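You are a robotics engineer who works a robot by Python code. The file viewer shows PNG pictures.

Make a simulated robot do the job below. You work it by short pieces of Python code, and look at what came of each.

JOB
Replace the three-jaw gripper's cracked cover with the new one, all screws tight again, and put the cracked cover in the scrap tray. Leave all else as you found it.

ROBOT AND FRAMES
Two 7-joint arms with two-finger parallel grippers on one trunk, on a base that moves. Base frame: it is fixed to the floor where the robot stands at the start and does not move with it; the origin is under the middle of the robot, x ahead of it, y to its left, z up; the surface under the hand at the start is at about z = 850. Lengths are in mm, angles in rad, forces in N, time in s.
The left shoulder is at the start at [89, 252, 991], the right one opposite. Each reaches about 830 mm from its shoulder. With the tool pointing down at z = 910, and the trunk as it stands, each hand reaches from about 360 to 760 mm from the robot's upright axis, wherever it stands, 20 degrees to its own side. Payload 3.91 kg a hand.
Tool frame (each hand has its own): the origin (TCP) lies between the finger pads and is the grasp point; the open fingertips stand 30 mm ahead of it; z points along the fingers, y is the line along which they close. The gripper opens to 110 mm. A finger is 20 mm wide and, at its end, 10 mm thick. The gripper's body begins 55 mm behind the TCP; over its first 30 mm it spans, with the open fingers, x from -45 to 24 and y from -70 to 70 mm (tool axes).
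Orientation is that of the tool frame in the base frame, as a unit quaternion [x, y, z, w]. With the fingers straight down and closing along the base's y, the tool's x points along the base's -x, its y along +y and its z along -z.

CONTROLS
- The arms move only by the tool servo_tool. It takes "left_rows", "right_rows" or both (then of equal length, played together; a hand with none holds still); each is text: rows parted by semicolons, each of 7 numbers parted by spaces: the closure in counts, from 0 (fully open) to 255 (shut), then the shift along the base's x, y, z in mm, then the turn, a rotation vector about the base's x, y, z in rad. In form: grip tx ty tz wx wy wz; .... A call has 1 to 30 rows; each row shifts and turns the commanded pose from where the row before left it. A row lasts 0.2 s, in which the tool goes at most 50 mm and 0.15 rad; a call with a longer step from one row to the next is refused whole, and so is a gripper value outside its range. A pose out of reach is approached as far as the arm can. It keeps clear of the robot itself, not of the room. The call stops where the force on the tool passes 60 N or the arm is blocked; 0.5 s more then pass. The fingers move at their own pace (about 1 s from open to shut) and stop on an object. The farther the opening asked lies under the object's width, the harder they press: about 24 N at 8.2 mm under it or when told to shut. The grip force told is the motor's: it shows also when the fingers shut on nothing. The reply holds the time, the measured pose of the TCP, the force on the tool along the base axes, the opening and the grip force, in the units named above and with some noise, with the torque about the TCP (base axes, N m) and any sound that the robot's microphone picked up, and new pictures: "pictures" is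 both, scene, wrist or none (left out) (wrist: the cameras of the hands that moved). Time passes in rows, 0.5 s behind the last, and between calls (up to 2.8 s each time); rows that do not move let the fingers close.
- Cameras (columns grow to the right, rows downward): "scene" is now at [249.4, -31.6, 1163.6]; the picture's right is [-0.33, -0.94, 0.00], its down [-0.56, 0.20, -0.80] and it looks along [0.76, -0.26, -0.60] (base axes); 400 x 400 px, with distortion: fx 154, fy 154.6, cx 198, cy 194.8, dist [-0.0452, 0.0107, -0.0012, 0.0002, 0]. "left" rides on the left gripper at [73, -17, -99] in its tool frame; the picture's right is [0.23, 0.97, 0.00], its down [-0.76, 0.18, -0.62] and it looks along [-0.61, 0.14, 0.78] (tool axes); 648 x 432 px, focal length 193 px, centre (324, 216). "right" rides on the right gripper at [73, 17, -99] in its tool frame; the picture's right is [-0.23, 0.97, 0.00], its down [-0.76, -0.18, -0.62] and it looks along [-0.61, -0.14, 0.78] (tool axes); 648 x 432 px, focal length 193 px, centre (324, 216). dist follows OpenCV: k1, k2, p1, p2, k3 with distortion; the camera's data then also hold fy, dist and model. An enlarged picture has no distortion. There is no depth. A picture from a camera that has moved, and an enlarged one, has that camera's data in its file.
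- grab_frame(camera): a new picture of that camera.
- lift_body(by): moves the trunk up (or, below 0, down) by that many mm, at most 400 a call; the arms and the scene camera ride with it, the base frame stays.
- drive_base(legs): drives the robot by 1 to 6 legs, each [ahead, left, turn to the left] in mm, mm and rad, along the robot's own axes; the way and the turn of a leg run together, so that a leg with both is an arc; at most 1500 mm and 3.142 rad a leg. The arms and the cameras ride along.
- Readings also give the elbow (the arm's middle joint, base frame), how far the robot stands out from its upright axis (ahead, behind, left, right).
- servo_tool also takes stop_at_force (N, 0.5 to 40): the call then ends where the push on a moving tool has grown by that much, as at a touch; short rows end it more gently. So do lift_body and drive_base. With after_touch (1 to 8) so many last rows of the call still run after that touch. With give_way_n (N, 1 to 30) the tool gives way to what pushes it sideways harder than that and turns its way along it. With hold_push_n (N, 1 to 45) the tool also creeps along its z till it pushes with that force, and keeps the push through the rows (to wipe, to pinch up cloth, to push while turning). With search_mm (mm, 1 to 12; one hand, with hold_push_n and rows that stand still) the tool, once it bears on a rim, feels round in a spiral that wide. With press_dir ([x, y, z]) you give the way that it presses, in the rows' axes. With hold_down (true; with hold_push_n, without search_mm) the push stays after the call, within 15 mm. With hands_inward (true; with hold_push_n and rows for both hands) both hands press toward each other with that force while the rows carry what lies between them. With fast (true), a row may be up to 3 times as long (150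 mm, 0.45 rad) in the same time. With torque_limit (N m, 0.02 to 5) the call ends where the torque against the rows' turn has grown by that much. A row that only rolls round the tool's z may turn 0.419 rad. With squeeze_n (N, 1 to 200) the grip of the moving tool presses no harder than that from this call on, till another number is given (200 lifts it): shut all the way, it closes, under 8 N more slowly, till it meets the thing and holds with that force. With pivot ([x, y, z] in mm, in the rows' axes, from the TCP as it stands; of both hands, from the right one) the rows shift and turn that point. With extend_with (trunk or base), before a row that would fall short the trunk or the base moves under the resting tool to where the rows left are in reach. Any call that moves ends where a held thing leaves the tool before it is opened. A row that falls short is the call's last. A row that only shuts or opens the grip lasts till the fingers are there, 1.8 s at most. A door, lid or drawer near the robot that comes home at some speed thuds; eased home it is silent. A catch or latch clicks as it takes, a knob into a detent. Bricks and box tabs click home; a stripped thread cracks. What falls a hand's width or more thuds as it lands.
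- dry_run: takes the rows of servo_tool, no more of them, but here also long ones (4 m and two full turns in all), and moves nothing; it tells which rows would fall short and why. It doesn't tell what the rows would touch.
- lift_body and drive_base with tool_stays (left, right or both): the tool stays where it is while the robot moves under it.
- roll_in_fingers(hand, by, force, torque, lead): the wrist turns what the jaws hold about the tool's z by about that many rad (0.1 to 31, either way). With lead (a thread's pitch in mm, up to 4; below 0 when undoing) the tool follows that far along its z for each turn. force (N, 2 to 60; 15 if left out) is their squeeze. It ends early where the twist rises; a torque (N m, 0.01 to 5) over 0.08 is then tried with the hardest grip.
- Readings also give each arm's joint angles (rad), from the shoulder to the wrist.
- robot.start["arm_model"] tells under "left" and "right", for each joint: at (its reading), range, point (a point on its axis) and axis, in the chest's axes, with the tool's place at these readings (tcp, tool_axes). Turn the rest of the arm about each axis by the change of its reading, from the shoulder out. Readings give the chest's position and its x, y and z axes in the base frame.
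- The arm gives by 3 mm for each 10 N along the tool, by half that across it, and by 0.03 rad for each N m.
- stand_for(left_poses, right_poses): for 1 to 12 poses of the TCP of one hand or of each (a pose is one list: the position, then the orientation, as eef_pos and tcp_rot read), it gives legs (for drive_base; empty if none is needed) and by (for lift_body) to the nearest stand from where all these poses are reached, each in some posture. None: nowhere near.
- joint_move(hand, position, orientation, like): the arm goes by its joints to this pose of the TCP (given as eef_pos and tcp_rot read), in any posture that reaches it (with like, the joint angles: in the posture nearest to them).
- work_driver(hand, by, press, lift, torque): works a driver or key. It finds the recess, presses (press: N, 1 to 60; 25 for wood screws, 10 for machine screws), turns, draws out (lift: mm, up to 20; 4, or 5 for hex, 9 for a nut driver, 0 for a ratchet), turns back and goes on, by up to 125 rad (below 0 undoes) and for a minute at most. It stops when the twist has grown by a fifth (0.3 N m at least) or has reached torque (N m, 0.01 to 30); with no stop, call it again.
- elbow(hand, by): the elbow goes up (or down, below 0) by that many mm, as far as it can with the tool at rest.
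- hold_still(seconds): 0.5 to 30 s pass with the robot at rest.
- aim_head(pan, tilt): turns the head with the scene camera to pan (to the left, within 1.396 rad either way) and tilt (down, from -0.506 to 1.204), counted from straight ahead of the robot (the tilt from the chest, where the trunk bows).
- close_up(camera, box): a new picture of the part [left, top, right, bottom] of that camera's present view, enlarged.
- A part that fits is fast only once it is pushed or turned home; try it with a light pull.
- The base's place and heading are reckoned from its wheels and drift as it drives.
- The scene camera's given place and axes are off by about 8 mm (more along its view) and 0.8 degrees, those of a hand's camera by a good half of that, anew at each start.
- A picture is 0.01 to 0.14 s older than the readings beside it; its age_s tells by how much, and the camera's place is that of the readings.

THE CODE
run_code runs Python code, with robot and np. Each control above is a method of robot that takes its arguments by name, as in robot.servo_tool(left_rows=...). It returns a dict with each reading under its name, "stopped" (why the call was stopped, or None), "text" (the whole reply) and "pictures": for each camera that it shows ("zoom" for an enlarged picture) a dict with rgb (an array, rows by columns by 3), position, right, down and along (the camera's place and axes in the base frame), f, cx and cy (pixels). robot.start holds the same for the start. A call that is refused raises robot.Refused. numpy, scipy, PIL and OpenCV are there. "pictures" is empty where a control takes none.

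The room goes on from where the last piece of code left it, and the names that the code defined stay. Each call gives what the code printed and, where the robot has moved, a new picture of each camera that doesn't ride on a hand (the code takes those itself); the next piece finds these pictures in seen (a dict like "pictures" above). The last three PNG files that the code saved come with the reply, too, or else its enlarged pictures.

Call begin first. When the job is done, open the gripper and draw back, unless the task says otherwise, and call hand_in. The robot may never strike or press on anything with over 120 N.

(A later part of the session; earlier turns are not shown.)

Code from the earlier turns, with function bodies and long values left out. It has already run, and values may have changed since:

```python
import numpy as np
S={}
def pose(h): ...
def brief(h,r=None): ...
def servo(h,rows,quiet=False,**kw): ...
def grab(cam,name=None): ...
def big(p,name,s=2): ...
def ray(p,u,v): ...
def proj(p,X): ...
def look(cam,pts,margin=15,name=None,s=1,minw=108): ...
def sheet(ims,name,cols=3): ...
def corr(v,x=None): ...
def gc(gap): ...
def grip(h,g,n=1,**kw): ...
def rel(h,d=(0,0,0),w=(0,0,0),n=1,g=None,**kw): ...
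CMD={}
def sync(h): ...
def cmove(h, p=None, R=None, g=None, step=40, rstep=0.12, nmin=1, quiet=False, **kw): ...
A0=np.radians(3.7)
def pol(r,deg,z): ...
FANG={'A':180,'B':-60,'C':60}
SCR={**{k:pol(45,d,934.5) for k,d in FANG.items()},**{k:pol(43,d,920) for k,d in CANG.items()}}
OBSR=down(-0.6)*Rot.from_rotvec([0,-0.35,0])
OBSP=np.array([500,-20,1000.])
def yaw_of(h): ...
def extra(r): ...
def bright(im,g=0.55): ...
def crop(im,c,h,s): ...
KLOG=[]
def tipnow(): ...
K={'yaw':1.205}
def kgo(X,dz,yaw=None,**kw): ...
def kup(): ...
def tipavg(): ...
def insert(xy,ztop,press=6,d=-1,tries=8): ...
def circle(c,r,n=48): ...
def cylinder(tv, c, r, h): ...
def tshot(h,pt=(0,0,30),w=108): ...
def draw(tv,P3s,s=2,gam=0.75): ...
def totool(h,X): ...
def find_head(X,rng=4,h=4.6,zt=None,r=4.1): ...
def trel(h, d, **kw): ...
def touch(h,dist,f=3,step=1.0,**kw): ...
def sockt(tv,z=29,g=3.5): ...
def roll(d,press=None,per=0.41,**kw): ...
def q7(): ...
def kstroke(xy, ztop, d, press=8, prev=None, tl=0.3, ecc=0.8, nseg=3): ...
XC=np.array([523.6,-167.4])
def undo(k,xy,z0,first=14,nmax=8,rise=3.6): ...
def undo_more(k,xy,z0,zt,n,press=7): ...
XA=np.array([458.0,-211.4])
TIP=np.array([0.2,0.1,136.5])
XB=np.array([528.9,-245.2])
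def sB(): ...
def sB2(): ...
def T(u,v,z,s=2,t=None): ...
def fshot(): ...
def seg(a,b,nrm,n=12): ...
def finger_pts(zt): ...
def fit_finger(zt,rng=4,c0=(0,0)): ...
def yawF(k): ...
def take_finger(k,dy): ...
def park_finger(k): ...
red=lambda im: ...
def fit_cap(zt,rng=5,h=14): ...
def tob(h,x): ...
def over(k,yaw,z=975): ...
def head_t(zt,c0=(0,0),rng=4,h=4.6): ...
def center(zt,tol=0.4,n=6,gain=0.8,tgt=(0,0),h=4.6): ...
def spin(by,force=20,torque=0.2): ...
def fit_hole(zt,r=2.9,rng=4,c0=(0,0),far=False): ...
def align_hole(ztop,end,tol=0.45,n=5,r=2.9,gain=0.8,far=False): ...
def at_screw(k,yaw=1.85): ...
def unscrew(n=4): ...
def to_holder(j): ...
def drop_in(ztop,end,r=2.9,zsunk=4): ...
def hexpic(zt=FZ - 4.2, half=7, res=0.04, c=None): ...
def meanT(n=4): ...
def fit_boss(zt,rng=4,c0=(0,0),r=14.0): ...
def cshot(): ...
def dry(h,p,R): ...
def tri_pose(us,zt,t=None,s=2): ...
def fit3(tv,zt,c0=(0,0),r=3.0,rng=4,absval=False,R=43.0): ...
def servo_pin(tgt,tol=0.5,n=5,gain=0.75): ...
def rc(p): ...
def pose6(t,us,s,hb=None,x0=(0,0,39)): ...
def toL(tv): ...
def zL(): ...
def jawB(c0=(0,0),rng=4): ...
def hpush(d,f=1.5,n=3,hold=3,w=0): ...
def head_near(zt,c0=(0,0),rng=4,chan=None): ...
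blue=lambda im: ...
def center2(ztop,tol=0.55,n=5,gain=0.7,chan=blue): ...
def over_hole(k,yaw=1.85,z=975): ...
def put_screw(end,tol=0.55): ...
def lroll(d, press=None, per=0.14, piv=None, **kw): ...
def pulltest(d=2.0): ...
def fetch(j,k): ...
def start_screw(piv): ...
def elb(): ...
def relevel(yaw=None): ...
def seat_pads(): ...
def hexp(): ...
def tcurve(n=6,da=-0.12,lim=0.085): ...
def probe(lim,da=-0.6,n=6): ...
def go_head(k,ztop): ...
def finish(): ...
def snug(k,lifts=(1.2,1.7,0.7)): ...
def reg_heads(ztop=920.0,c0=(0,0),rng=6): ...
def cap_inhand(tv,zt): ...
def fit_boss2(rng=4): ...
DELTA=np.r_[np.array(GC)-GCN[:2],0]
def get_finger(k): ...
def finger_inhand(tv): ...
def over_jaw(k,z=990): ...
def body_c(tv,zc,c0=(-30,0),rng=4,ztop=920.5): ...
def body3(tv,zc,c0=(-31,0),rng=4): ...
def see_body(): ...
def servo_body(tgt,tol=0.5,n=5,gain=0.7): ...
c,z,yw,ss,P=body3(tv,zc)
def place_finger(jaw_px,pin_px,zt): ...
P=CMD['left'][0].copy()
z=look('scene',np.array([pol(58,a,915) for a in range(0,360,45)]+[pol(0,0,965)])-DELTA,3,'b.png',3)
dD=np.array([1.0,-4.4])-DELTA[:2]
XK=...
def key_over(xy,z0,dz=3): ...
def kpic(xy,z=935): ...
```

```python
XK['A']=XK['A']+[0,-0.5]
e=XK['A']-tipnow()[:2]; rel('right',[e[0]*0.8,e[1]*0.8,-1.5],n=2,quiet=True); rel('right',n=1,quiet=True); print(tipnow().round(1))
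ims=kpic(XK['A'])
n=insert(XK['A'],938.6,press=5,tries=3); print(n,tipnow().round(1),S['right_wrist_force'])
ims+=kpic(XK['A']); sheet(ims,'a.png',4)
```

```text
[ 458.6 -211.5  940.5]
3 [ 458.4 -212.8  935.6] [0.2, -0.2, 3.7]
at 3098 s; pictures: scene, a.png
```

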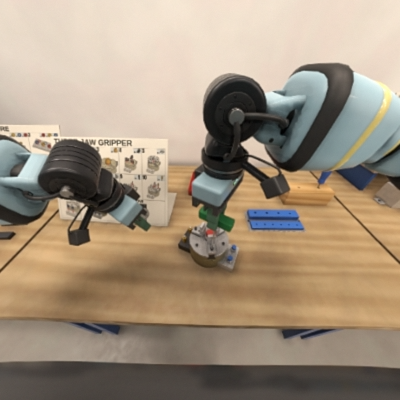

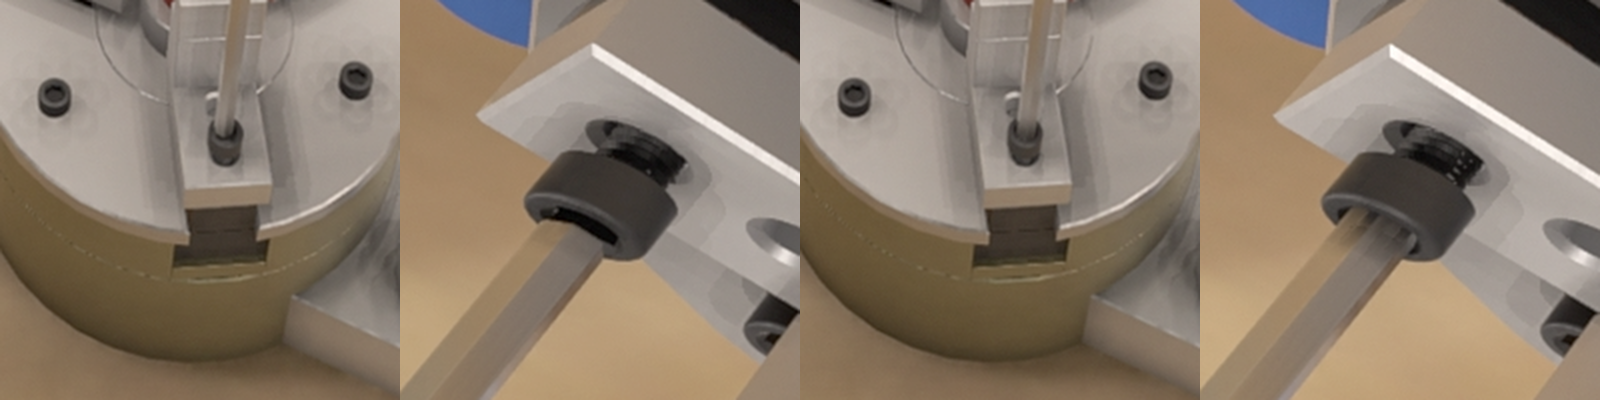

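```python
def first_stroke(press=6,tl=0.3):
    tot=q7()-2.75; Z=[]
    for i in range(3):
        r=roll(tot/3,press=press,torque_limit=tl); Z.append(tipnow()); print('  ',Z[-1].round(1),KLOG[-1][2],KLOG[-1][3],r['stopped'])
        if r['stopped']: break
    return np.mean(Z,0)
t=first_stroke(); XK['A']=t[:2]; ims=[kpic(XK['A'])[1]]; zt=t[2]+2.8
for s in range(2):
    z,r,m=kstroke(XK['A'],zt,-1,press=7); zt=z+2.6; ims.append(kpic(XK['A'])[1])
    if r['stopped']: break
sheet(ims,'a.png',3)
```

```text
[ 458.7 -212.   936.5] [ 0.4 -0.5  4.1] [-0.06  0.02  0.  ] None
   [ 459.3 -212.   936.3] [ 0.9 -1.1  4.3] [-0.08 -0.12  0.01] None
   [ 458.8 -212.6  936.1] [ 0.5 -0.3  4.1] [-0.04 -0.06  0.01] None
tries 1 turn -5.3 z [934.8 934.2 934.3] mean 934.44 xy [ 458.4 -212. ] Tz [0.02 0.01 0.  ] t 3115.6
tries 2 turn -5.4 z [932.7 932.4 932.2] mean 932.43 xy [ 459.1 -214. ] Tz [0.03 0.   0.03] t 3129.9
at 3130 s; pictures: scene, a.png
```

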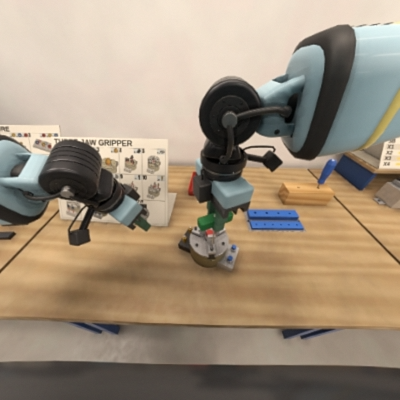

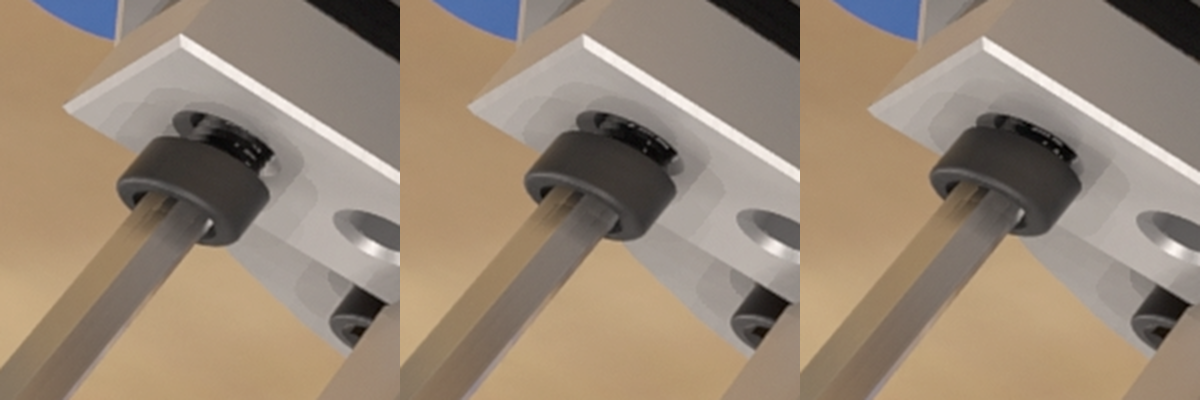

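```python
ims=[]; XK['A']=np.array([458.8,-212.6]); zt=936.0
for s,pr in enumerate((7,8,12,12)):
    z,r,m=kstroke(XK['A'],zt,-1,press=pr); zt=max(934.7,zt-0.7); ims.append(kpic(XK['A'])[1])
    if r['stopped'] or 'heard' in r: print(r['stopped'],r.get('heard')); break
sheet(ims,'a.png',4)
```

```text
tries 4 turn -5.4 z [932.3 933.  933. ] mean 932.77 xy [ 458.8 -212.3] Tz [ 0.01  0.03 -0.03] t 3147.6
tries 1 turn -5.3 z [932.5 932.3 932. ] mean 932.27 xy [ 459.9 -212.4] Tz [0.02 0.06 0.04] t 3158.0
tries 1 turn -5.4 z [932.5 930.8 932.1] mean 931.80 xy [ 458.4 -211.7] Tz [0.05 0.04 0.05] t 3169.4
tries 1 turn -5.3 z [931.2 931.4 931.4] mean 931.34 xy [ 458.7 -212.3] Tz [0.03 0.04 0.07] t 3180.6
at 3181 s; pictures: scene, a.png
```

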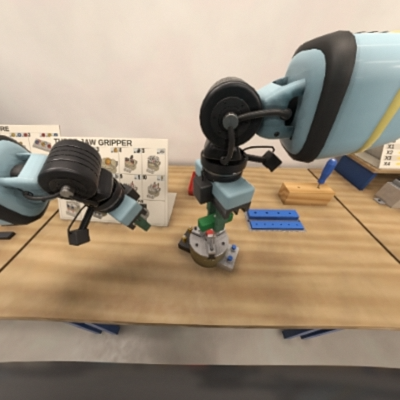

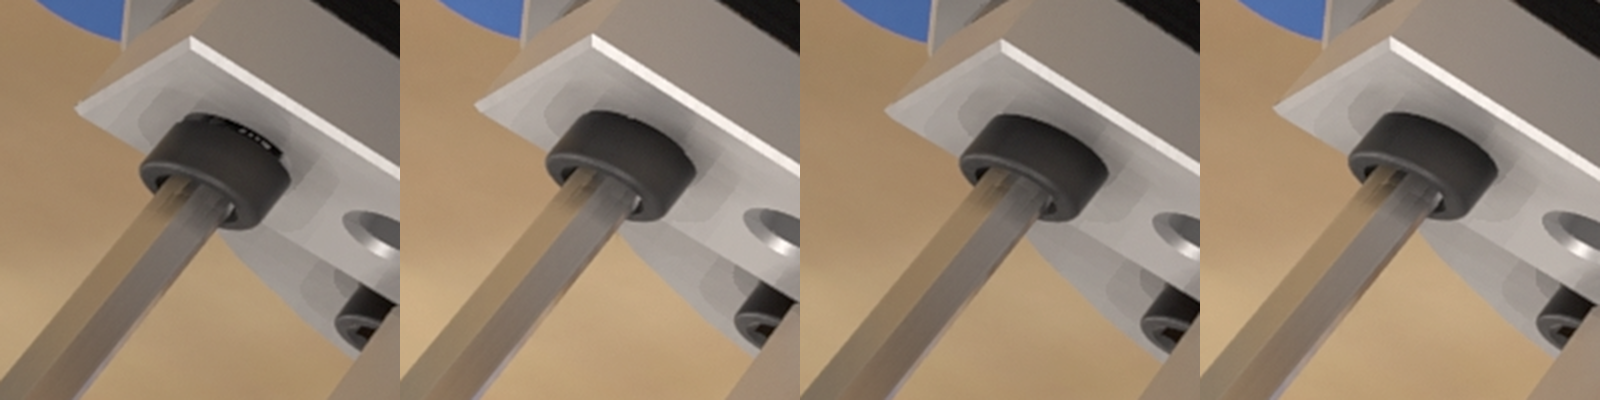

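```python
z,r,m=kstroke(XK['A'],934.7,-1,press=22); print(extra(r))
rel('right',[0,0,6.0],n=3,quiet=True); kup(); ims=kpic(XK['A'])
key_over(XK['C']+[0.5,-0.6],938.3)
e=XK['C']+[0.5,-0.6]-tipnow()[:2]; rel('right',[e[0]*0.8,e[1]*0.8,-1.0],n=2,quiet=True); rel('right',n=1,quiet=True); print(tipnow().round(1))
sheet(ims+kpic(XK['C']),'a.png',4)
```

```text
tries 2 turn -5.4 z [931.6 931.7 931.8] mean 931.71 xy [ 459.2 -212. ] Tz [0.07 0.11 0.04] t 3193.7
{}
right pos [ 525.8 -168.8 1080.8] q [-0.3759  0.9267  0.004  -0.001 ] F [0.6, -0.7, 0.3] T [0.01, 0.01, -0.01] gap 21.4 gf 23.5 t 3209.3 
tip [ 525.8 -168.9  942.2] yaw 0.79 q7 -2.569 [428.4, -458.6, 1218.1]
[ 525.3 -167.3  942.3]
at 3211 s; pictures: scene, a.png
```

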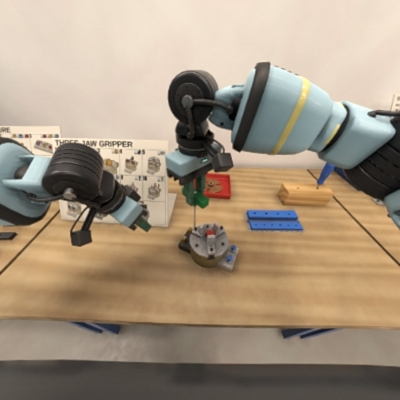

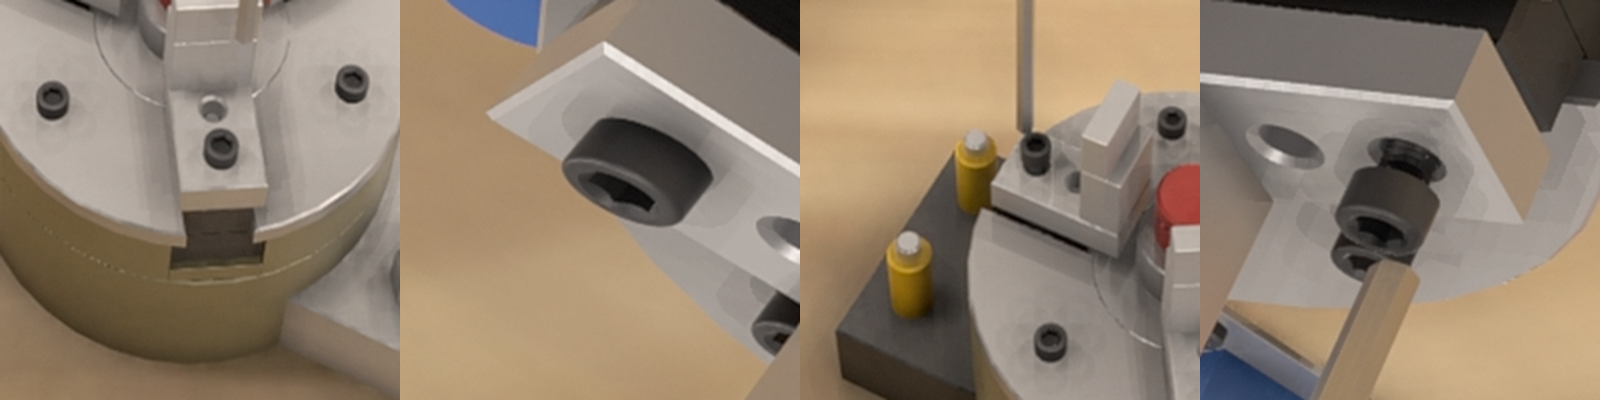

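```python
def kpic2(xy,z=938):
    X=np.r_[xy,z]; out=[]; cams=[]
    for cam,m in(('scene',8),('left',8)):
        a=look(cam,np.array([X,X+[0,0,8]]),margin=m); a=corr(a); q=proj(a,X+[0,0,1])[0].astype(int); hw=50 if cam=='scene' else 75; s=600//(2*hw)
        im=crop(bright(a['rgb'],0.75),q,hw,s); u=dict(a); u['f']=a['f']*s; u.pop('fy',None); u['cx']=(a['cx']-(q[0]-hw))*s; u['cy']=(a['cy']-(q[1]-hw))*s
        out.append(im); cams.append(u)
    sheet(out,'a.png',2); return cams
def tri_px(cams,p0,p1):
    A=np.zeros((3,3)); b=np.zeros(3)
    for c_,p in zip(cams,(p0,(p1[0]-600,p1[1]))):
        o,d=ray(c_,*p); M=np.eye(3)-np.outer(d,d); A+=M; b+=M@o
    return np.linalg.solve(A,b)
cams=kpic2(XK['C']); print(pose('right')[1].apply([0,0,1]))
```

```text
[-0.00485849  0.00665919 -0.99996602]
at 3211 s; pictures: a.png
```

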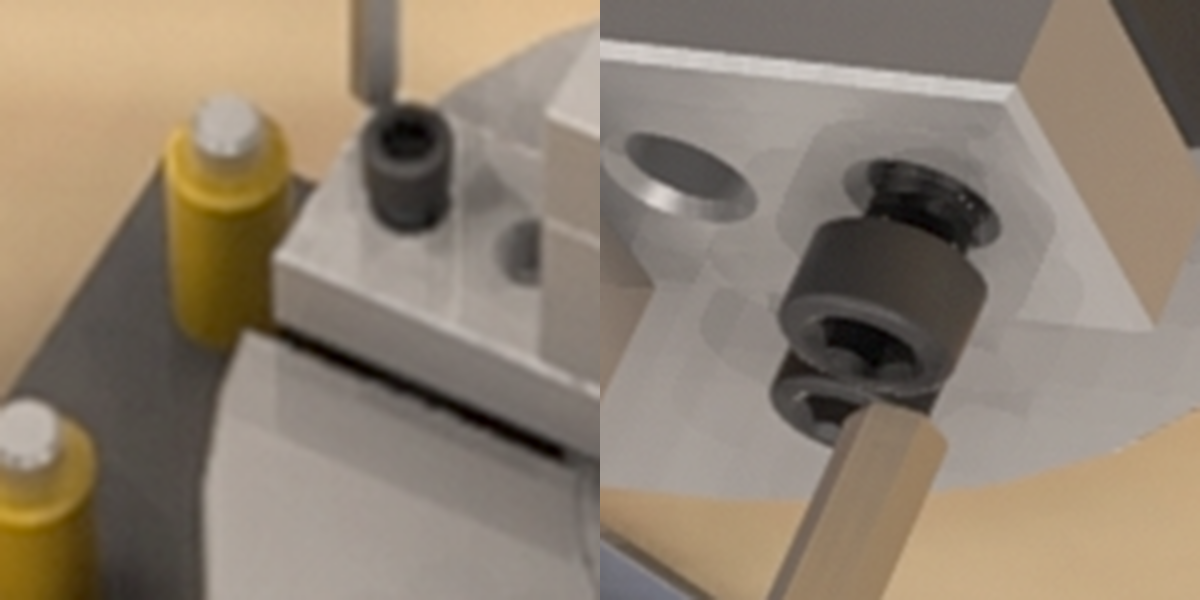

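```python
Hd=tri_px(cams,(406,140),(866,343)); Tp=tri_px(cams,(377,90),(897,430)); print(Hd.round(1),Tp.round(1),(Hd-Tp).round(1),tipnow().round(1))
e=Hd-Tp; XK['C']=tipnow()[:2]+e[:2]
rel('right',[e[0]*0.85,e[1]*0.85,e[2]+2.0],n=3,quiet=True); rel('right',n=1,quiet=True); print(tipnow().round(1),XK['C'])
cams=kpic2(XK['C'])
```

```text
[ 533.6 -176.5  939.5] [ 535.5 -174.1  944. ] [-1.9 -2.4 -4.5] [ 525.3 -167.3  942.3]
[ 523.6 -170.   938.1] [ 523.44531195 -169.60891394]
at 3212 s; pictures: scene, a.png
```

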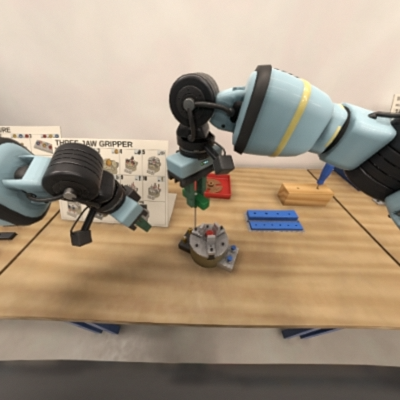

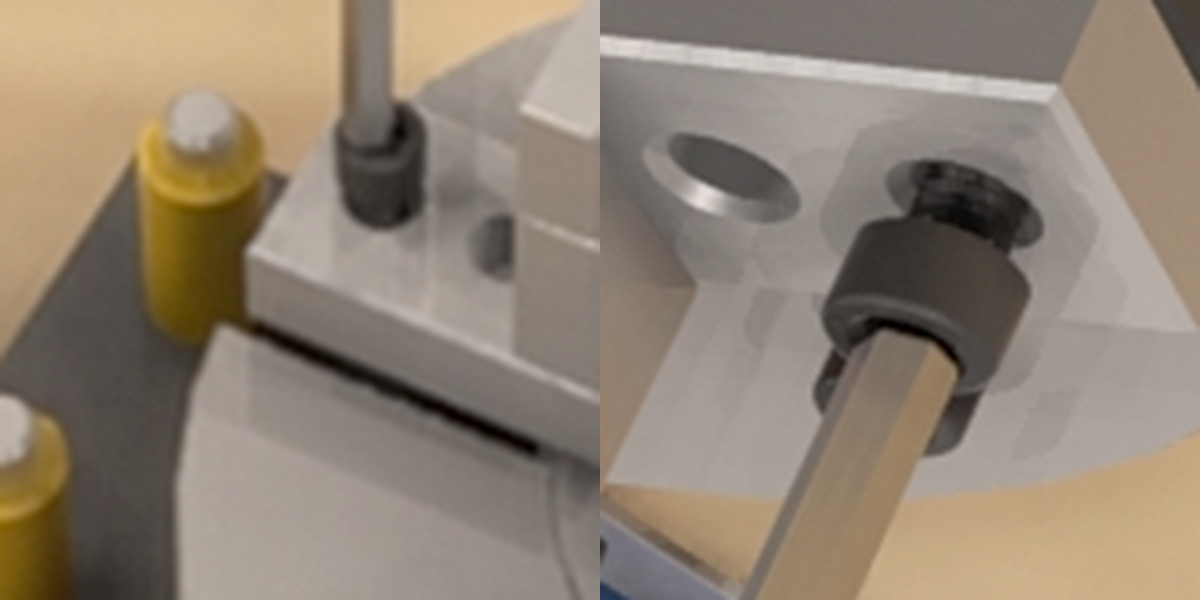

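```python
XK['C']=tipnow()[:2]+[0,-0.9]
rel('right',[0,-0.7,0],quiet=True)
n=insert(XK['C'],938.0,press=5,tries=6); print(n,tipnow().round(1),S['right_wrist_force'])
ims=[kpic(XK['C'])[1]]
if n:
    t=first_stroke(); XK['C']=t[:2]; ims.append(kpic(XK['C'])[1]); zt=937.6
    for s in range(2):
        z,r,m=kstroke(XK['C'],zt,-1,press=7); zt-=0.7; ims.append(kpic(XK['C'])[1])
        if r['stopped']: break
sheet(ims,'a.png',4)
```

```text
2 [ 522.8 -169.5  936. ] [0.0, 0.1, 4.4]
   [ 523.4 -168.3  935.8] [-0.3 -0.2  6.4] [0.05 0.08 0.  ] None
   [ 524.  -168.2  934.3] [1.3 1.2 4.1] [ 0.15 -0.08  0.04] None
   [ 523.7 -170.6  934.4] [1.1 0.3 6.5] [ 0.04 -0.07 -0.01] None
tries 2 turn -5.3 z [933.9 934.5 933.8] mean 934.07 xy [ 523.5 -169.2] Tz [-0.03  0.   -0.01] t 3235.4
tries 1 turn -5.4 z [934.7 934.4 933.7] mean 934.27 xy [ 523.4 -169.6] Tz [-0.04 -0.02 -0.01] t 3248.1
at 3248 s; pictures: scene, a.png
```

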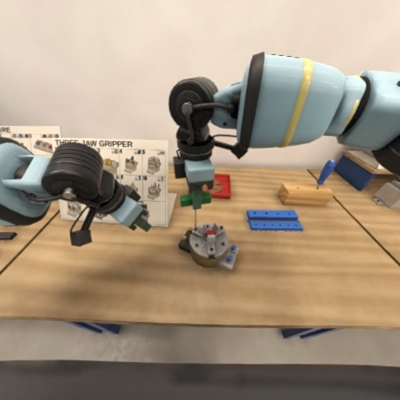

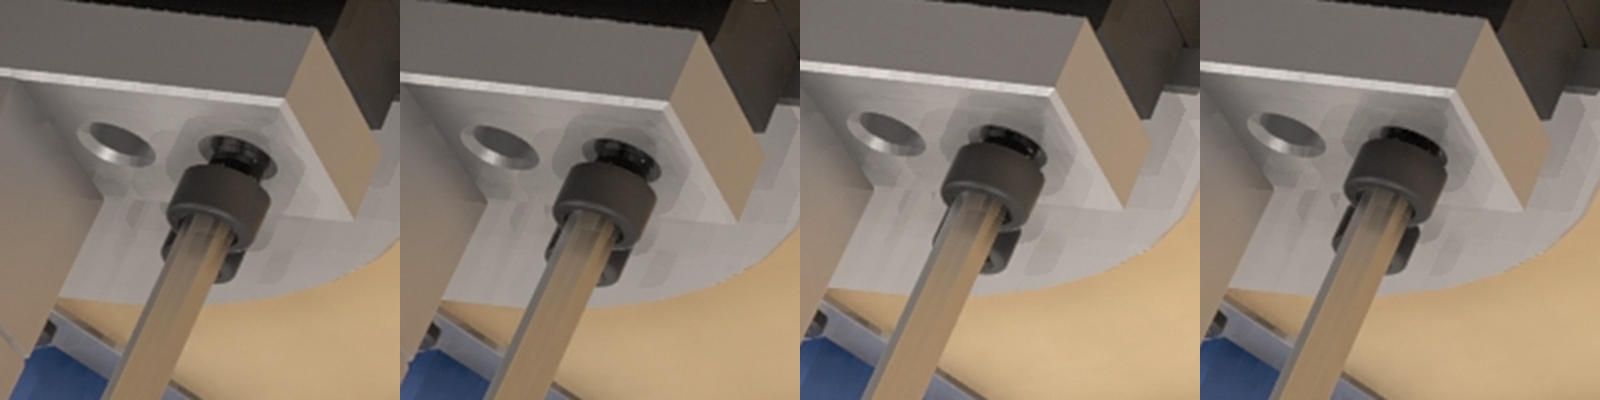

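```python
ims=[]; XK['C']=np.array([523.5,-169.3]); zt=936.3
for s,pr in enumerate((7,8,12,12,22)):
    z,r,m=kstroke(XK['C'],zt,-1,press=pr); zt=max(934.7,zt-0.7); ims.append(kpic(XK['C'])[1])
    if r['stopped'] or 'heard' in r: print(r['stopped'],r.get('heard')); break
sheet(ims,'a.png',3)
```

```text
{'stops so far': '1, the hardest at 75 N', 'stopped in row 12 (right hand)': 'the force on the tool passed its limit at 75 N (the readings are from after the stop); the commanded pose is now the measured one'}
    {'stops so far': '1, the hardest at 75 N'}
    {'stops so far': '1, the hardest at 75 N'}
    {'stops so far': '1, the hardest at 75 N'}
tries 4 turn -4.1 z [933.  932.9 932.9] mean 932.94 xy [ 523.9 -169.8] Tz [ 0.01  0.01 -0.01] t 3265.5
    {'stops so far': '1, the hardest at 75 N'}
    {'stops so far': '1, the hardest at 75 N'}
    {'stops so far': '1, the hardest at 75 N'}
    {'stops so far': '1, the hardest at 75 N'}
tries 0 turn -5.4 z [935.6 935.4 935.5] mean 935.50 xy [ 523.4 -168.8] Tz [0.   0.02 0.  ] t 3285.9
    {'stops so far': '1, the hardest at 75 N'}
    {'stops so far': '1, the hardest at 75 N'}
    {'stops so far': '1, the hardest at 75 N'}
    {'stops so far': '1, the hardest at 75 N'}
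tries 1 turn -5.4 z [931.1 931.9 932.3] mean 931.77 xy [ 524.  -169.4] Tz [0.02 0.02 0.02] t 3298.0
    {'stops so far': '1, the hardest at 75 N'}
    {'stops so far': '1, the hardest at 75 N'}
    {'stops so far': '1, the hardest at 75 N'}
    {'stops so far': '1, the hardest at 75 N'}
tries 0 turn -5.4 z [931.1 930.9 931.2] mean 931.08 xy [ 524.4 -169.7] Tz [0.01 0.01 0.01] t 3318.5
    {'stops so far': '1, the hardest at 75 N'}
    {'stops so far': '1, the hardest at 75 N'}
    {'stops so far': '1, the hardest at 75 N'}
    {'stops so far': '1, the hardest at 75 N'}
tries 0 turn -5.4 z [930.9 930.9 930.8] mean 930.87 xy [ 524.3 -169.3] Tz [0.09 0.04 0.08] t 3338.6
at 3339 s; hardest force stop 75 N; pictures: scene, a.png
```

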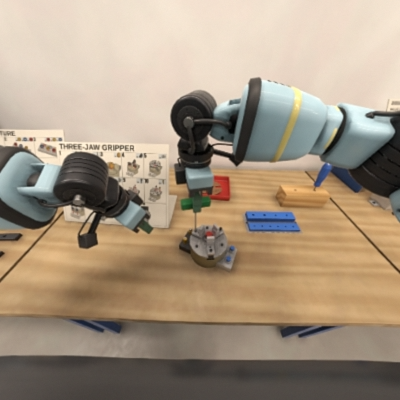

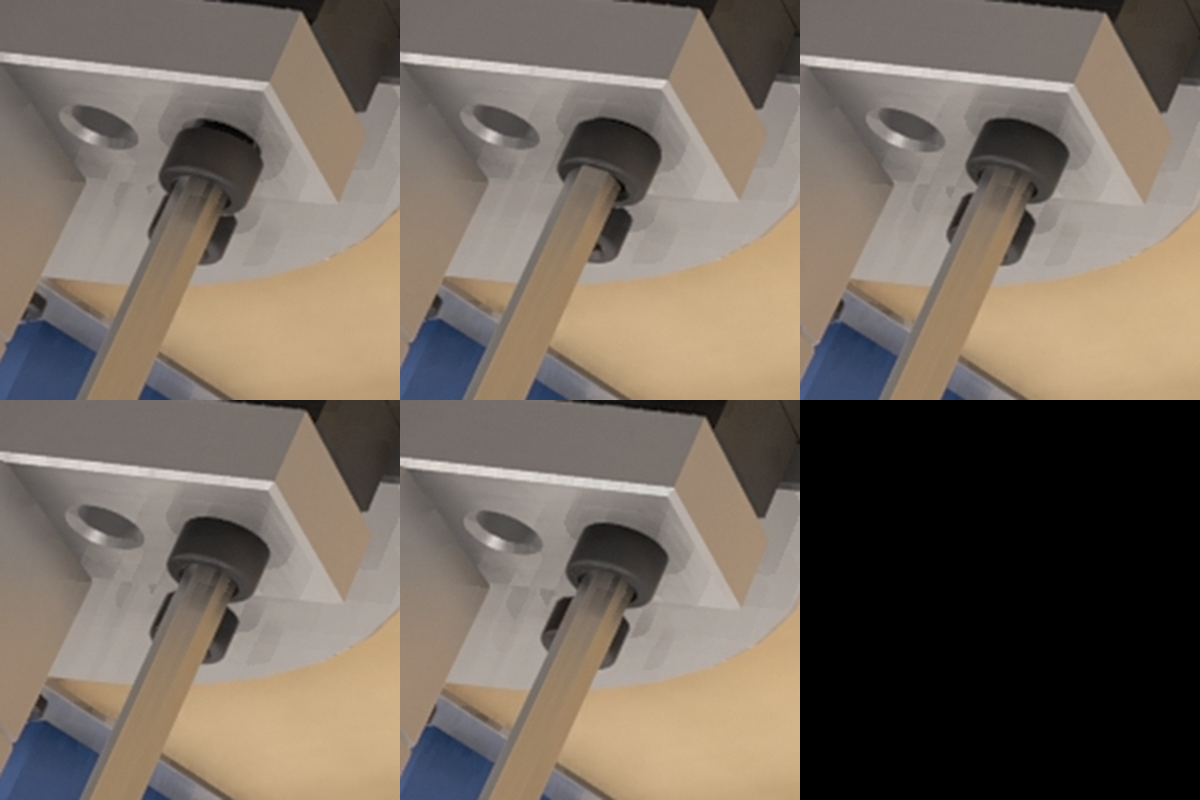

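```python
print({k:S[k] for k in S if k.startswith(('chest','trunk','robot','left_eef','left_elbow','right_elbow','right_joint','right_finger','left_wrist'))})
for l in KLOG[-28:-14]: print(l)
rel('right',[0,0,7.0],n=3,quiet=True); kup(); brief('right')
z=look('scene',np.array([pol(58,a,915) for a in range(0,360,45)]+[pol(0,0,965)])-DELTA,3,'b.png',3)
v=look('left',np.array([pol(52,a,z) for a in (60,180,-60) for z in (915,945)]+[pol(0,0,965)])-DELTA,4,'a.png',2)
p=grab('scene'); big(p,'c.png',3)
```

```text
{'left_eef_pos': [501.0, -21.5, 998.4], 'left_wrist_force': [-0.9, 0.0, 0.3], 'left_elbow': [350.6, 311.0, 1160.6], 'right_finger_gap': 20.9, 'right_finger_force': 24.0, 'right_joint angles': [2.295, 0.169, -1.593, 1.513, -1.3, 1.613, 2.707], 'right_elbow': [425.7, -460.6, 1235.4], 'trunk travel left (down, up)': [-410.0, 104.0], 'robot x, y, heading': [47.3, -176.7, -0.014], 'chest position': [88.8, -178.1, 1156.0], 'chest axes': [[0.9011, -0.0129, -0.4333], [0.0144, 0.9999, 0.0003], [0.4333, -0.0065, 0.9012]]}
(array([ 522.7, -170.5, 1076.4]), Rotation.from_matrix(array([[-0.68296744, -0.73044077, -0.00342841],
                            [-0.73044878,  0.68296144,  0.00287402],
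                            [ 0.00024217,  0.00446714, -0.99998999]])), array([ 0.1, -0.1, -1.1]), array([0.  , 0.01, 0.04]))
(array([ 522.3, -169.3, 1070.4]), Rotation.from_matrix(array([[-0.57830077,  0.81578355,  0.00808812],
                            [ 0.81581958,  0.57830077,  0.00257595],
                            [-0.00257595,  0.00808812, -0.99996397]])), array([ 0.3, -0.8,  5.5]), array([-0.02,  0.07, -0.03]))
(array([ 522.9, -169.5, 1071. ]), Rotation.from_matrix(array([[ 0.9183138 ,  0.3957897 ,  0.00709123],
                            [ 0.39582572, -0.9183138 , -0.00466544],
                            [ 0.00466544,  0.00709123, -0.99996397]])), array([1.2, 1.1, 6.2]), array([ 0.06, -0.07,  0.  ]))
(array([ 522.8, -168.4, 1070.3]), Rotation.from_matrix(array([[ 0.20118994, -0.97955102,  0.00154992],
                            [-0.97955102, -0.20119194, -0.00126394],
                            [ 0.00154992, -0.00126394, -0.999998  ]])), array([1.1, 0.2, 6. ]), array([ 0.  , -0.04, -0.01]))
(array([ 523.3, -170. , 1074.7]), Rotation.from_matrix(array([[-0.63171713, -0.7751866 , -0.00438237],
                            [-0.77519861,  0.63170112,  0.00456246],
                            [-0.00076841,  0.00627939, -0.99997999]])), array([0.1, 0.3, 0.3]), array([-0.01,  0.  ,  0.  ]))
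(array([ 524.4, -169.2, 1071.2]), Rotation.from_matrix(array([[-0.61278703,  0.79022973, -0.00538793],
                            [ 0.79022973,  0.61280503,  0.00263997],
                            [ 0.00538793, -0.00263997, -0.999982  ]])), array([-2.5, -0.2,  6.3]), array([-0.01,  0.23, -0.04]))
(array([ 523. , -169.5, 1070.9]), Rotation.from_matrix(array([[ 0.91006469,  0.41446601,  0.00042422],
                            [ 0.41446601, -0.91006269, -0.00195503],
                            [-0.00042422,  0.00195503, -0.999998  ]])), array([-1.2,  0.9,  6.9]), array([ 0.06,  0.15, -0.02]))
(array([ 524.2, -170.1, 1070.2]), Rotation.from_matrix(array([[ 0.19415605, -0.98095451, -0.00562771],
                            [-0.9809705 , -0.19415605, -0.00055158],
                            [-0.00055158,  0.00562771, -0.99998401]])), array([-1.1, -0.4,  4.7]), array([ 0.06,  0.04, -0.01]))
(array([ 525.2, -169.7, 1072.2]), Rotation.from_matrix(array([[-0.8950294 ,  0.44599795,  0.00286436],
                            [ 0.44600595,  0.89502339,  0.00343684],
                            [-0.00103085,  0.00435359, -0.99998999]])), array([-0.3, -0.8,  0.6]), array([-0.09,  0.04,  0.04]))
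(array([ 522.1, -170.1, 1069.5]), Rotation.from_matrix(array([[ 0.23317711,  0.97239177,  0.00909335],
                            [ 0.97241178, -0.23322514,  0.00462272],
                            [ 0.00661589,  0.00776457, -0.99994797]])), array([0.7, 0.1, 6.5]), array([ 0.07, -0.03,  0.01]))
(array([ 524.1, -168.9, 1069.4]), Rotation.from_matrix(array([[ 0.99975803, -0.02199699, -0.00008799],
                            [-0.02199699, -0.99972604, -0.0079989 ],
                            [ 0.00008799,  0.0079989 , -0.999968  ]])), array([-0.2,  0.3,  5.6]), array([ 0.08, -0.08,  0.01]))
(array([ 524.1, -169.3, 1069.4]), Rotation.from_matrix(array([[ 0.19567338, -0.98066908,  0.00027814],
                            [-0.98066508, -0.19567338, -0.00281544],
                            [ 0.00281544,  0.00027814, -0.999996  ]])), array([ 1.1, -0.3,  6.6]), array([-0.07, -0.21, -0.01]))
(array([ 522.2, -170.7, 1074.1]), Rotation.from_matrix(array([[-0.60357697, -0.79730026, -0.00267251],
                            [-0.79730026,  0.60355895,  0.00537506],
                            [-0.00267251,  0.00537506, -0.99998198]])), array([ 0.2,  0.4, -0.6]), array([0.01, 0.  , 0.  ]))
(array([ 523.4, -168.9, 1072.1]), Rotation.from_matrix(array([[-0.62891388,  0.77746259,  0.00438682],
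                            [ 0.77747458,  0.6288979 ,  0.00455063],
                            [ 0.00077908,  0.0062726 , -0.99998002]])), array([-0.6,  0. ,  8.2]), array([-0.08,  0.08,  0.  ]))
right pos [ 525.  -171.2 1119.5] q [ 0.7732 -0.6342  0.001   0.    ] F [-0.5, -0.6, -0.9] T [0.0, 0.0, 0.01] gap 21.3 gf 23.7 t 3341.5
at 3341 s; pictures: scene, b.png, a.png, c.png
```

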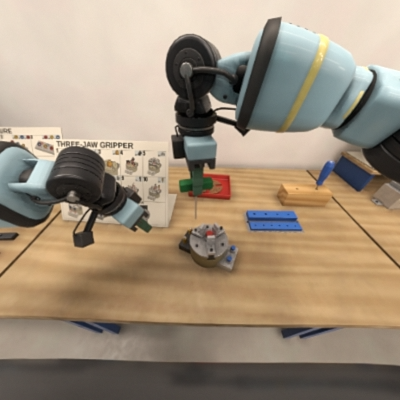

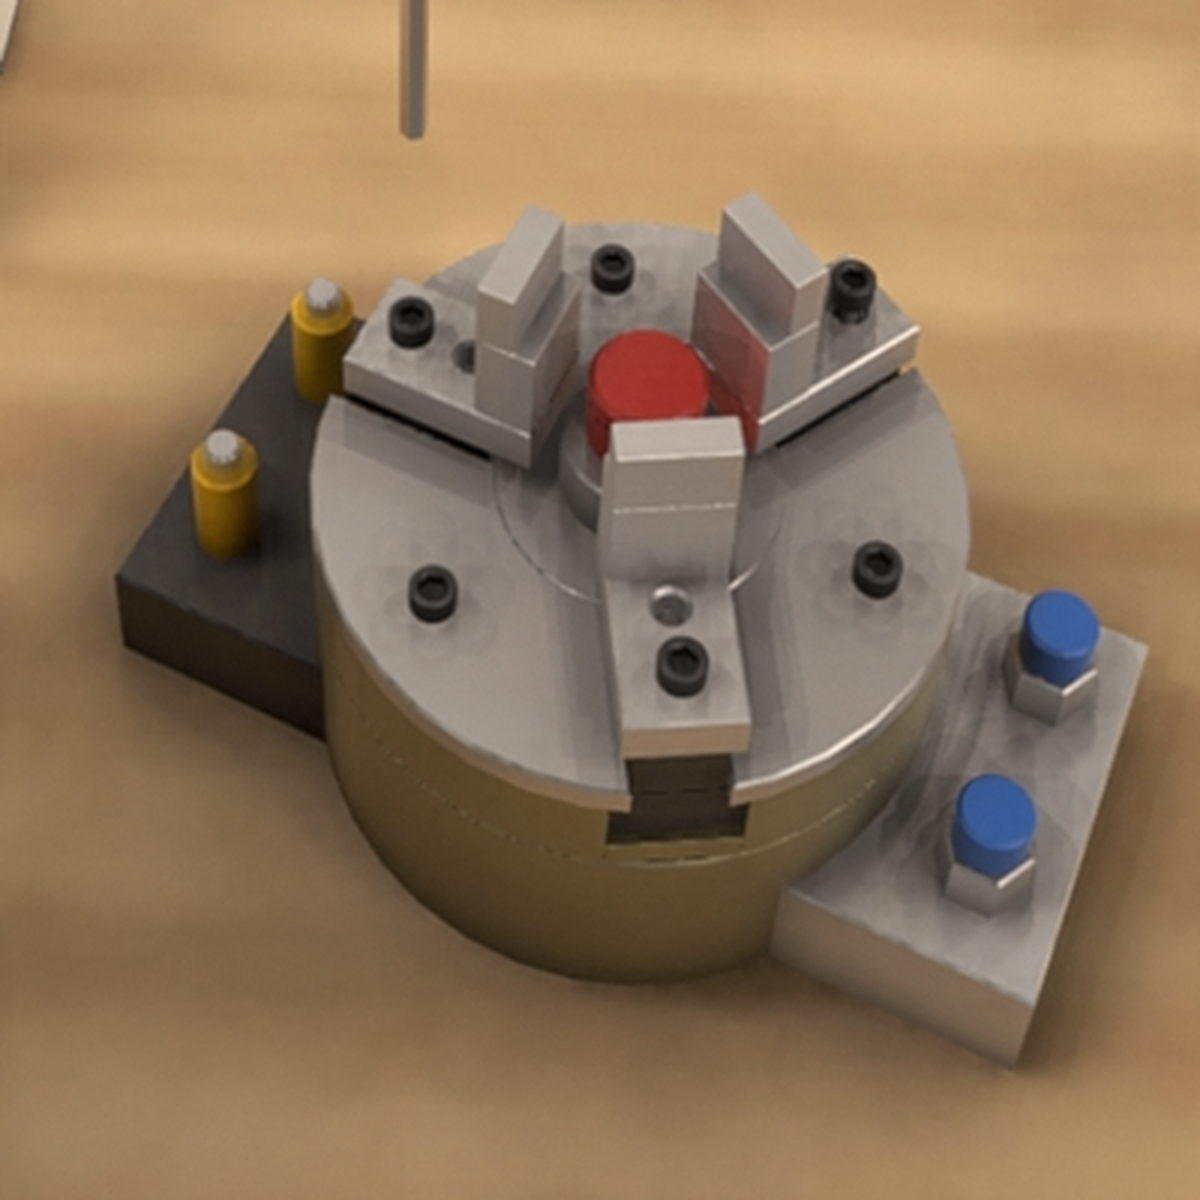

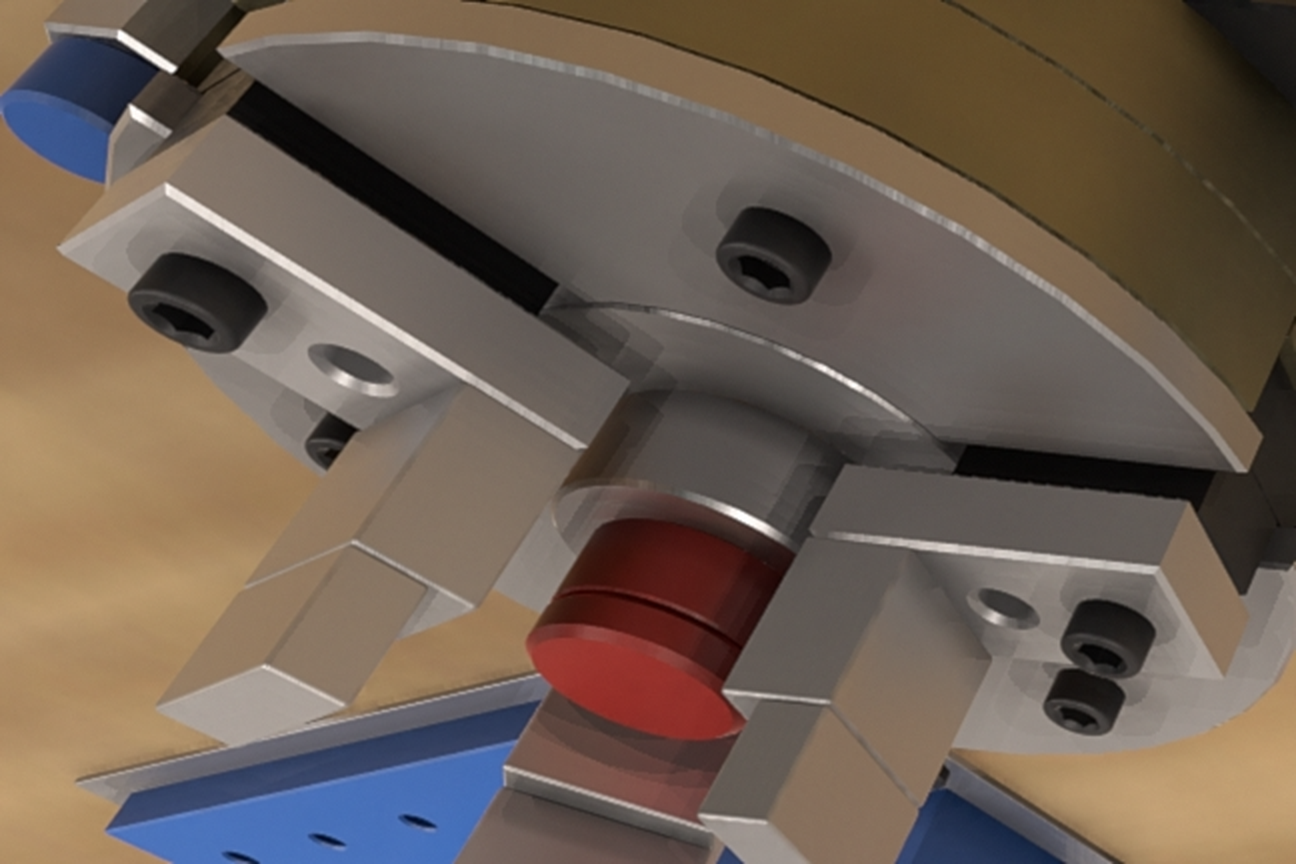

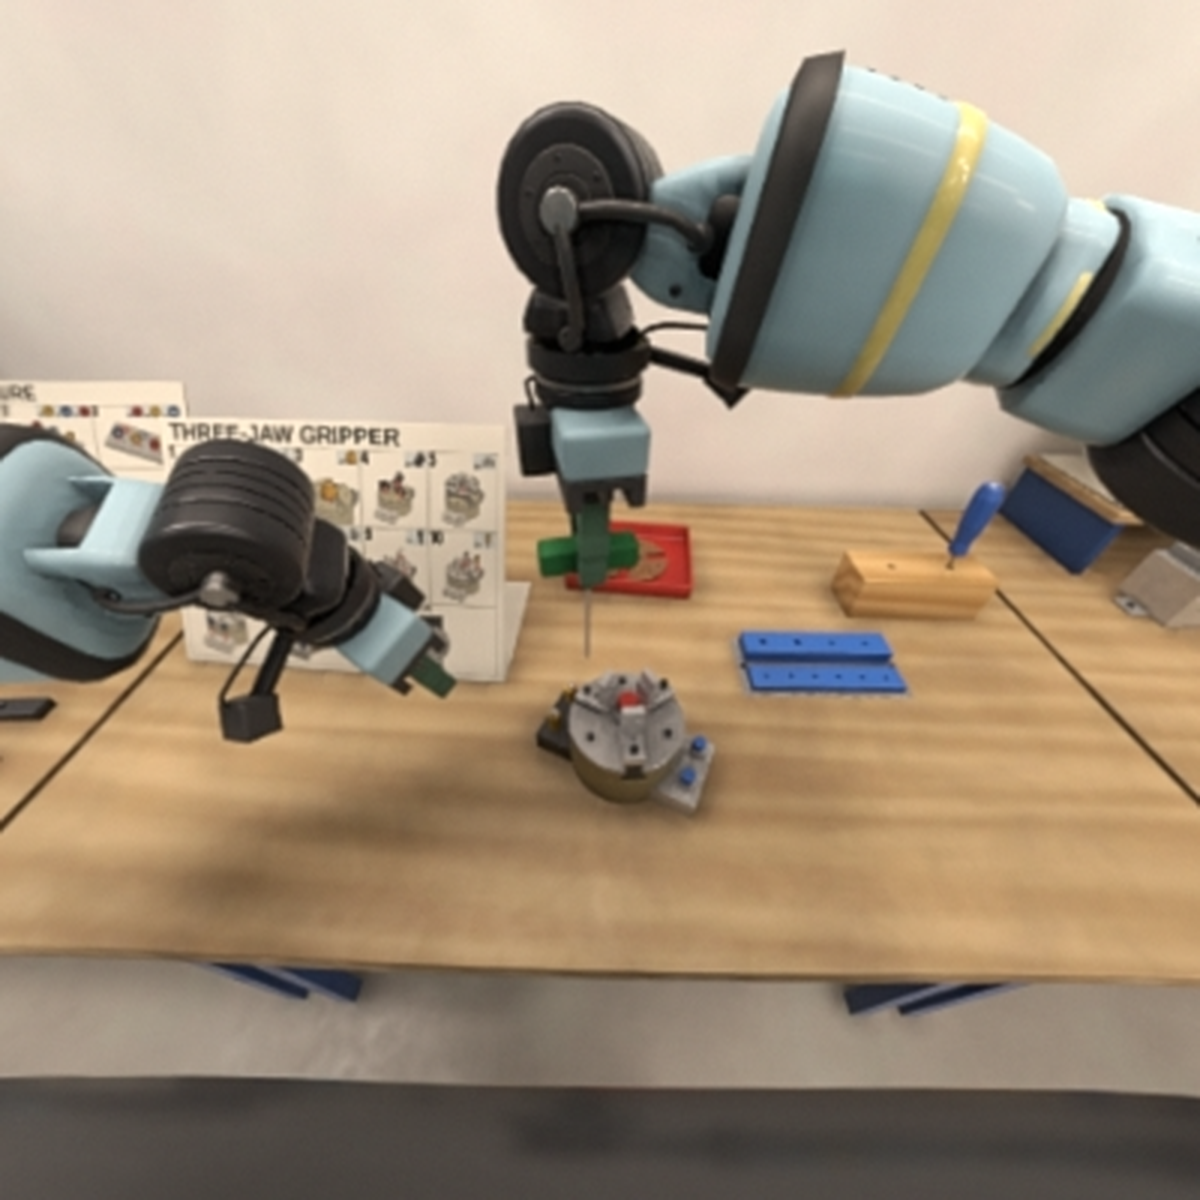

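```python
def extra(r): return {k:r[k] for k in r if k not in('text','pictures','time_s','stopped','stops so far') and not k.startswith(('left_','right_','chest','trunk','robot','stands','head','left joints','right joints'))}
def kstroke(xy,ztop,d,press=8,tl=0.3,nseg=3):
    f=max(0,S['right_wrist_force'][2])
    rel('right',[0,0,f*0.3+6.0],n=2,quiet=True); rel('right',[0,0,10],n=2,quiet=True)
    r=roll(q7()-2.7*d,per=0.3,stop_at_force=12)
    if r['stopped']: print('stop on the way back',r['stopped']); return tipnow()[2],r,0
    t=tipnow(); rel('right',[(xy[0]-t[0])*0.7,(xy[1]-t[1])*0.7,ztop+2.5-t[2]],n=4,stop_at_force=5,quiet=True)
    n=insert(xy,ztop,press=5,tries=6)
    if not n: rel('right',n=4,hold_push_n=5,quiet=True)
    rel('right',n=2,hold_push_n=press,quiet=True)
    tot=q7()+2.7*d; Z=[];T_=[];XY=[]
    for i in range(nseg):
        r=roll(tot/nseg,press=press,torque_limit=tl,per=0.33); t=tipnow(); Z.append(t[2]); XY.append(t[:2]); T_.append(KLOG[-1][3][2])
        if r['stopped']: print(r['stopped']); break
    print('tries',n,'turn %.1f'%tot,'z',np.round(Z,1),'xy',np.mean(XY,0).round(1),'Tz',np.array(T_),'chest',S['chest position'][2],'t',S['time_s'])
    return np.mean(Z),r,n
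XK['B']=np.array([529.5,-246.6])
key_over(XK['B'],938.3,dz=4)
e=XK['B']-tipnow()[:2]; rel('right',[e[0]*0.8,e[1]*0.8,-1.0],n=2,quiet=True); rel('right',n=1,quiet=True); print(tipnow().round(1))
def kpic3(xy,z=938):
    X=np.r_[xy,z]; out=[]; cams=[]
    for cam,m in(('scene',8),('right',8)):
        a=look(cam,np.array([X,X+[0,0,8]]),margin=m); a=corr(a); q=proj(a,X+[0,0,1])[0].astype(int); hw=50 if cam=='scene' else 75; s=600//(2*hw)
        im=crop(bright(a['rgb'],0.75),q,hw,s); u=dict(a); u['f']=a['f']*s; u.pop('fy',None); u['cx']=(a['cx']-(q[0]-hw))*s; u['cy']=(a['cy']-(q[1]-hw))*s
        out.append(im); cams.append(u)
    sheet(out,'a.png',2); return cams
cams=kpic3(XK['B'])
```

```text
right pos [ 525.9 -247.6 1077.6] q [-0.3928  0.9196  0.002   0.    ] F [-0.4, 0.5, -0.9] T [0.01, -0.03, 0.01] gap 21.3 gf 24.0 t 3355.2 
tip [ 525.5 -247.1  941.1] yaw 0.81 q7 -2.655 [416.3, -530.9, 1215.7]
[ 529.8 -246.7  940.9]
at 3357 s; pictures: scene, a.png
```

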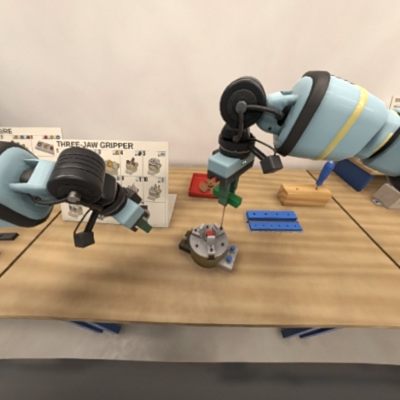

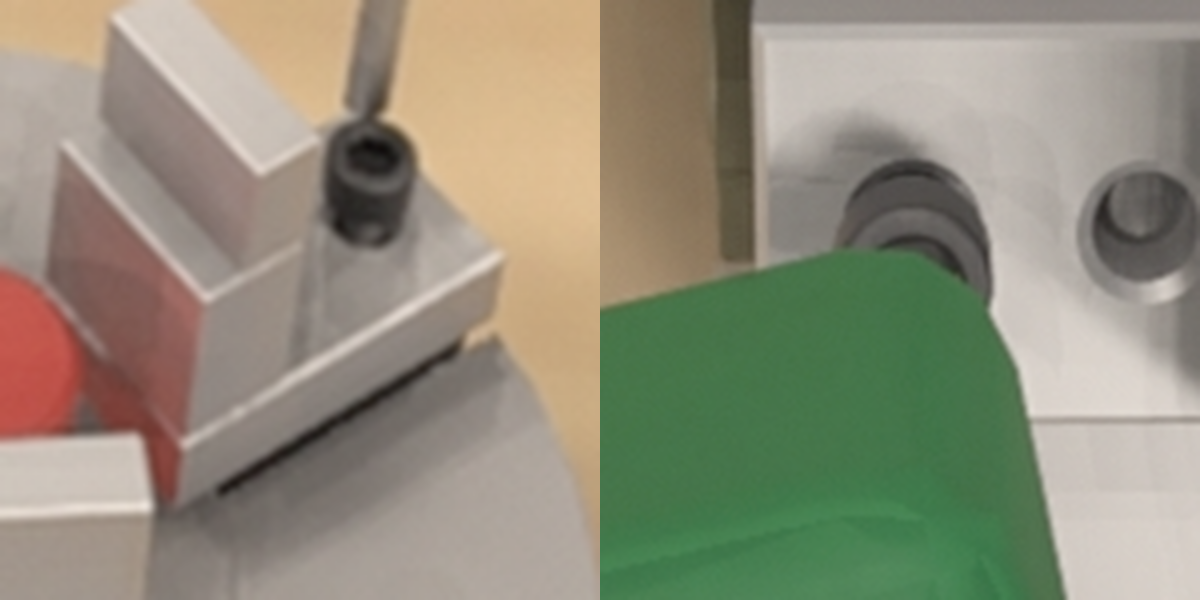

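```python
rel('right',[-2.0,-1.0,0],quiet=True); rel('right',n=1,quiet=True)
r=touch('right',3.5,f=2,step=0.5); print(tipnow().round(1))
cams=kpic3(XK['B'])
```

```text
right pos [ 528.8 -248.9 1075.9] q [-0.3928  0.9196  0.001   0.    ] F [0.0, 0.3, -0.2] T [-0.05, 0.02, 0.0] gap 21.3 gf 24.5 t 3359.3 STOP:stopped in row 7 (right hand): the force on the tool changed by as much as was asked; the commanded pose now lies on the row's line, as far along as the tool got
[ 528.5 -248.7  939.4]
at 3359 s; pictures: scene, a.png
```

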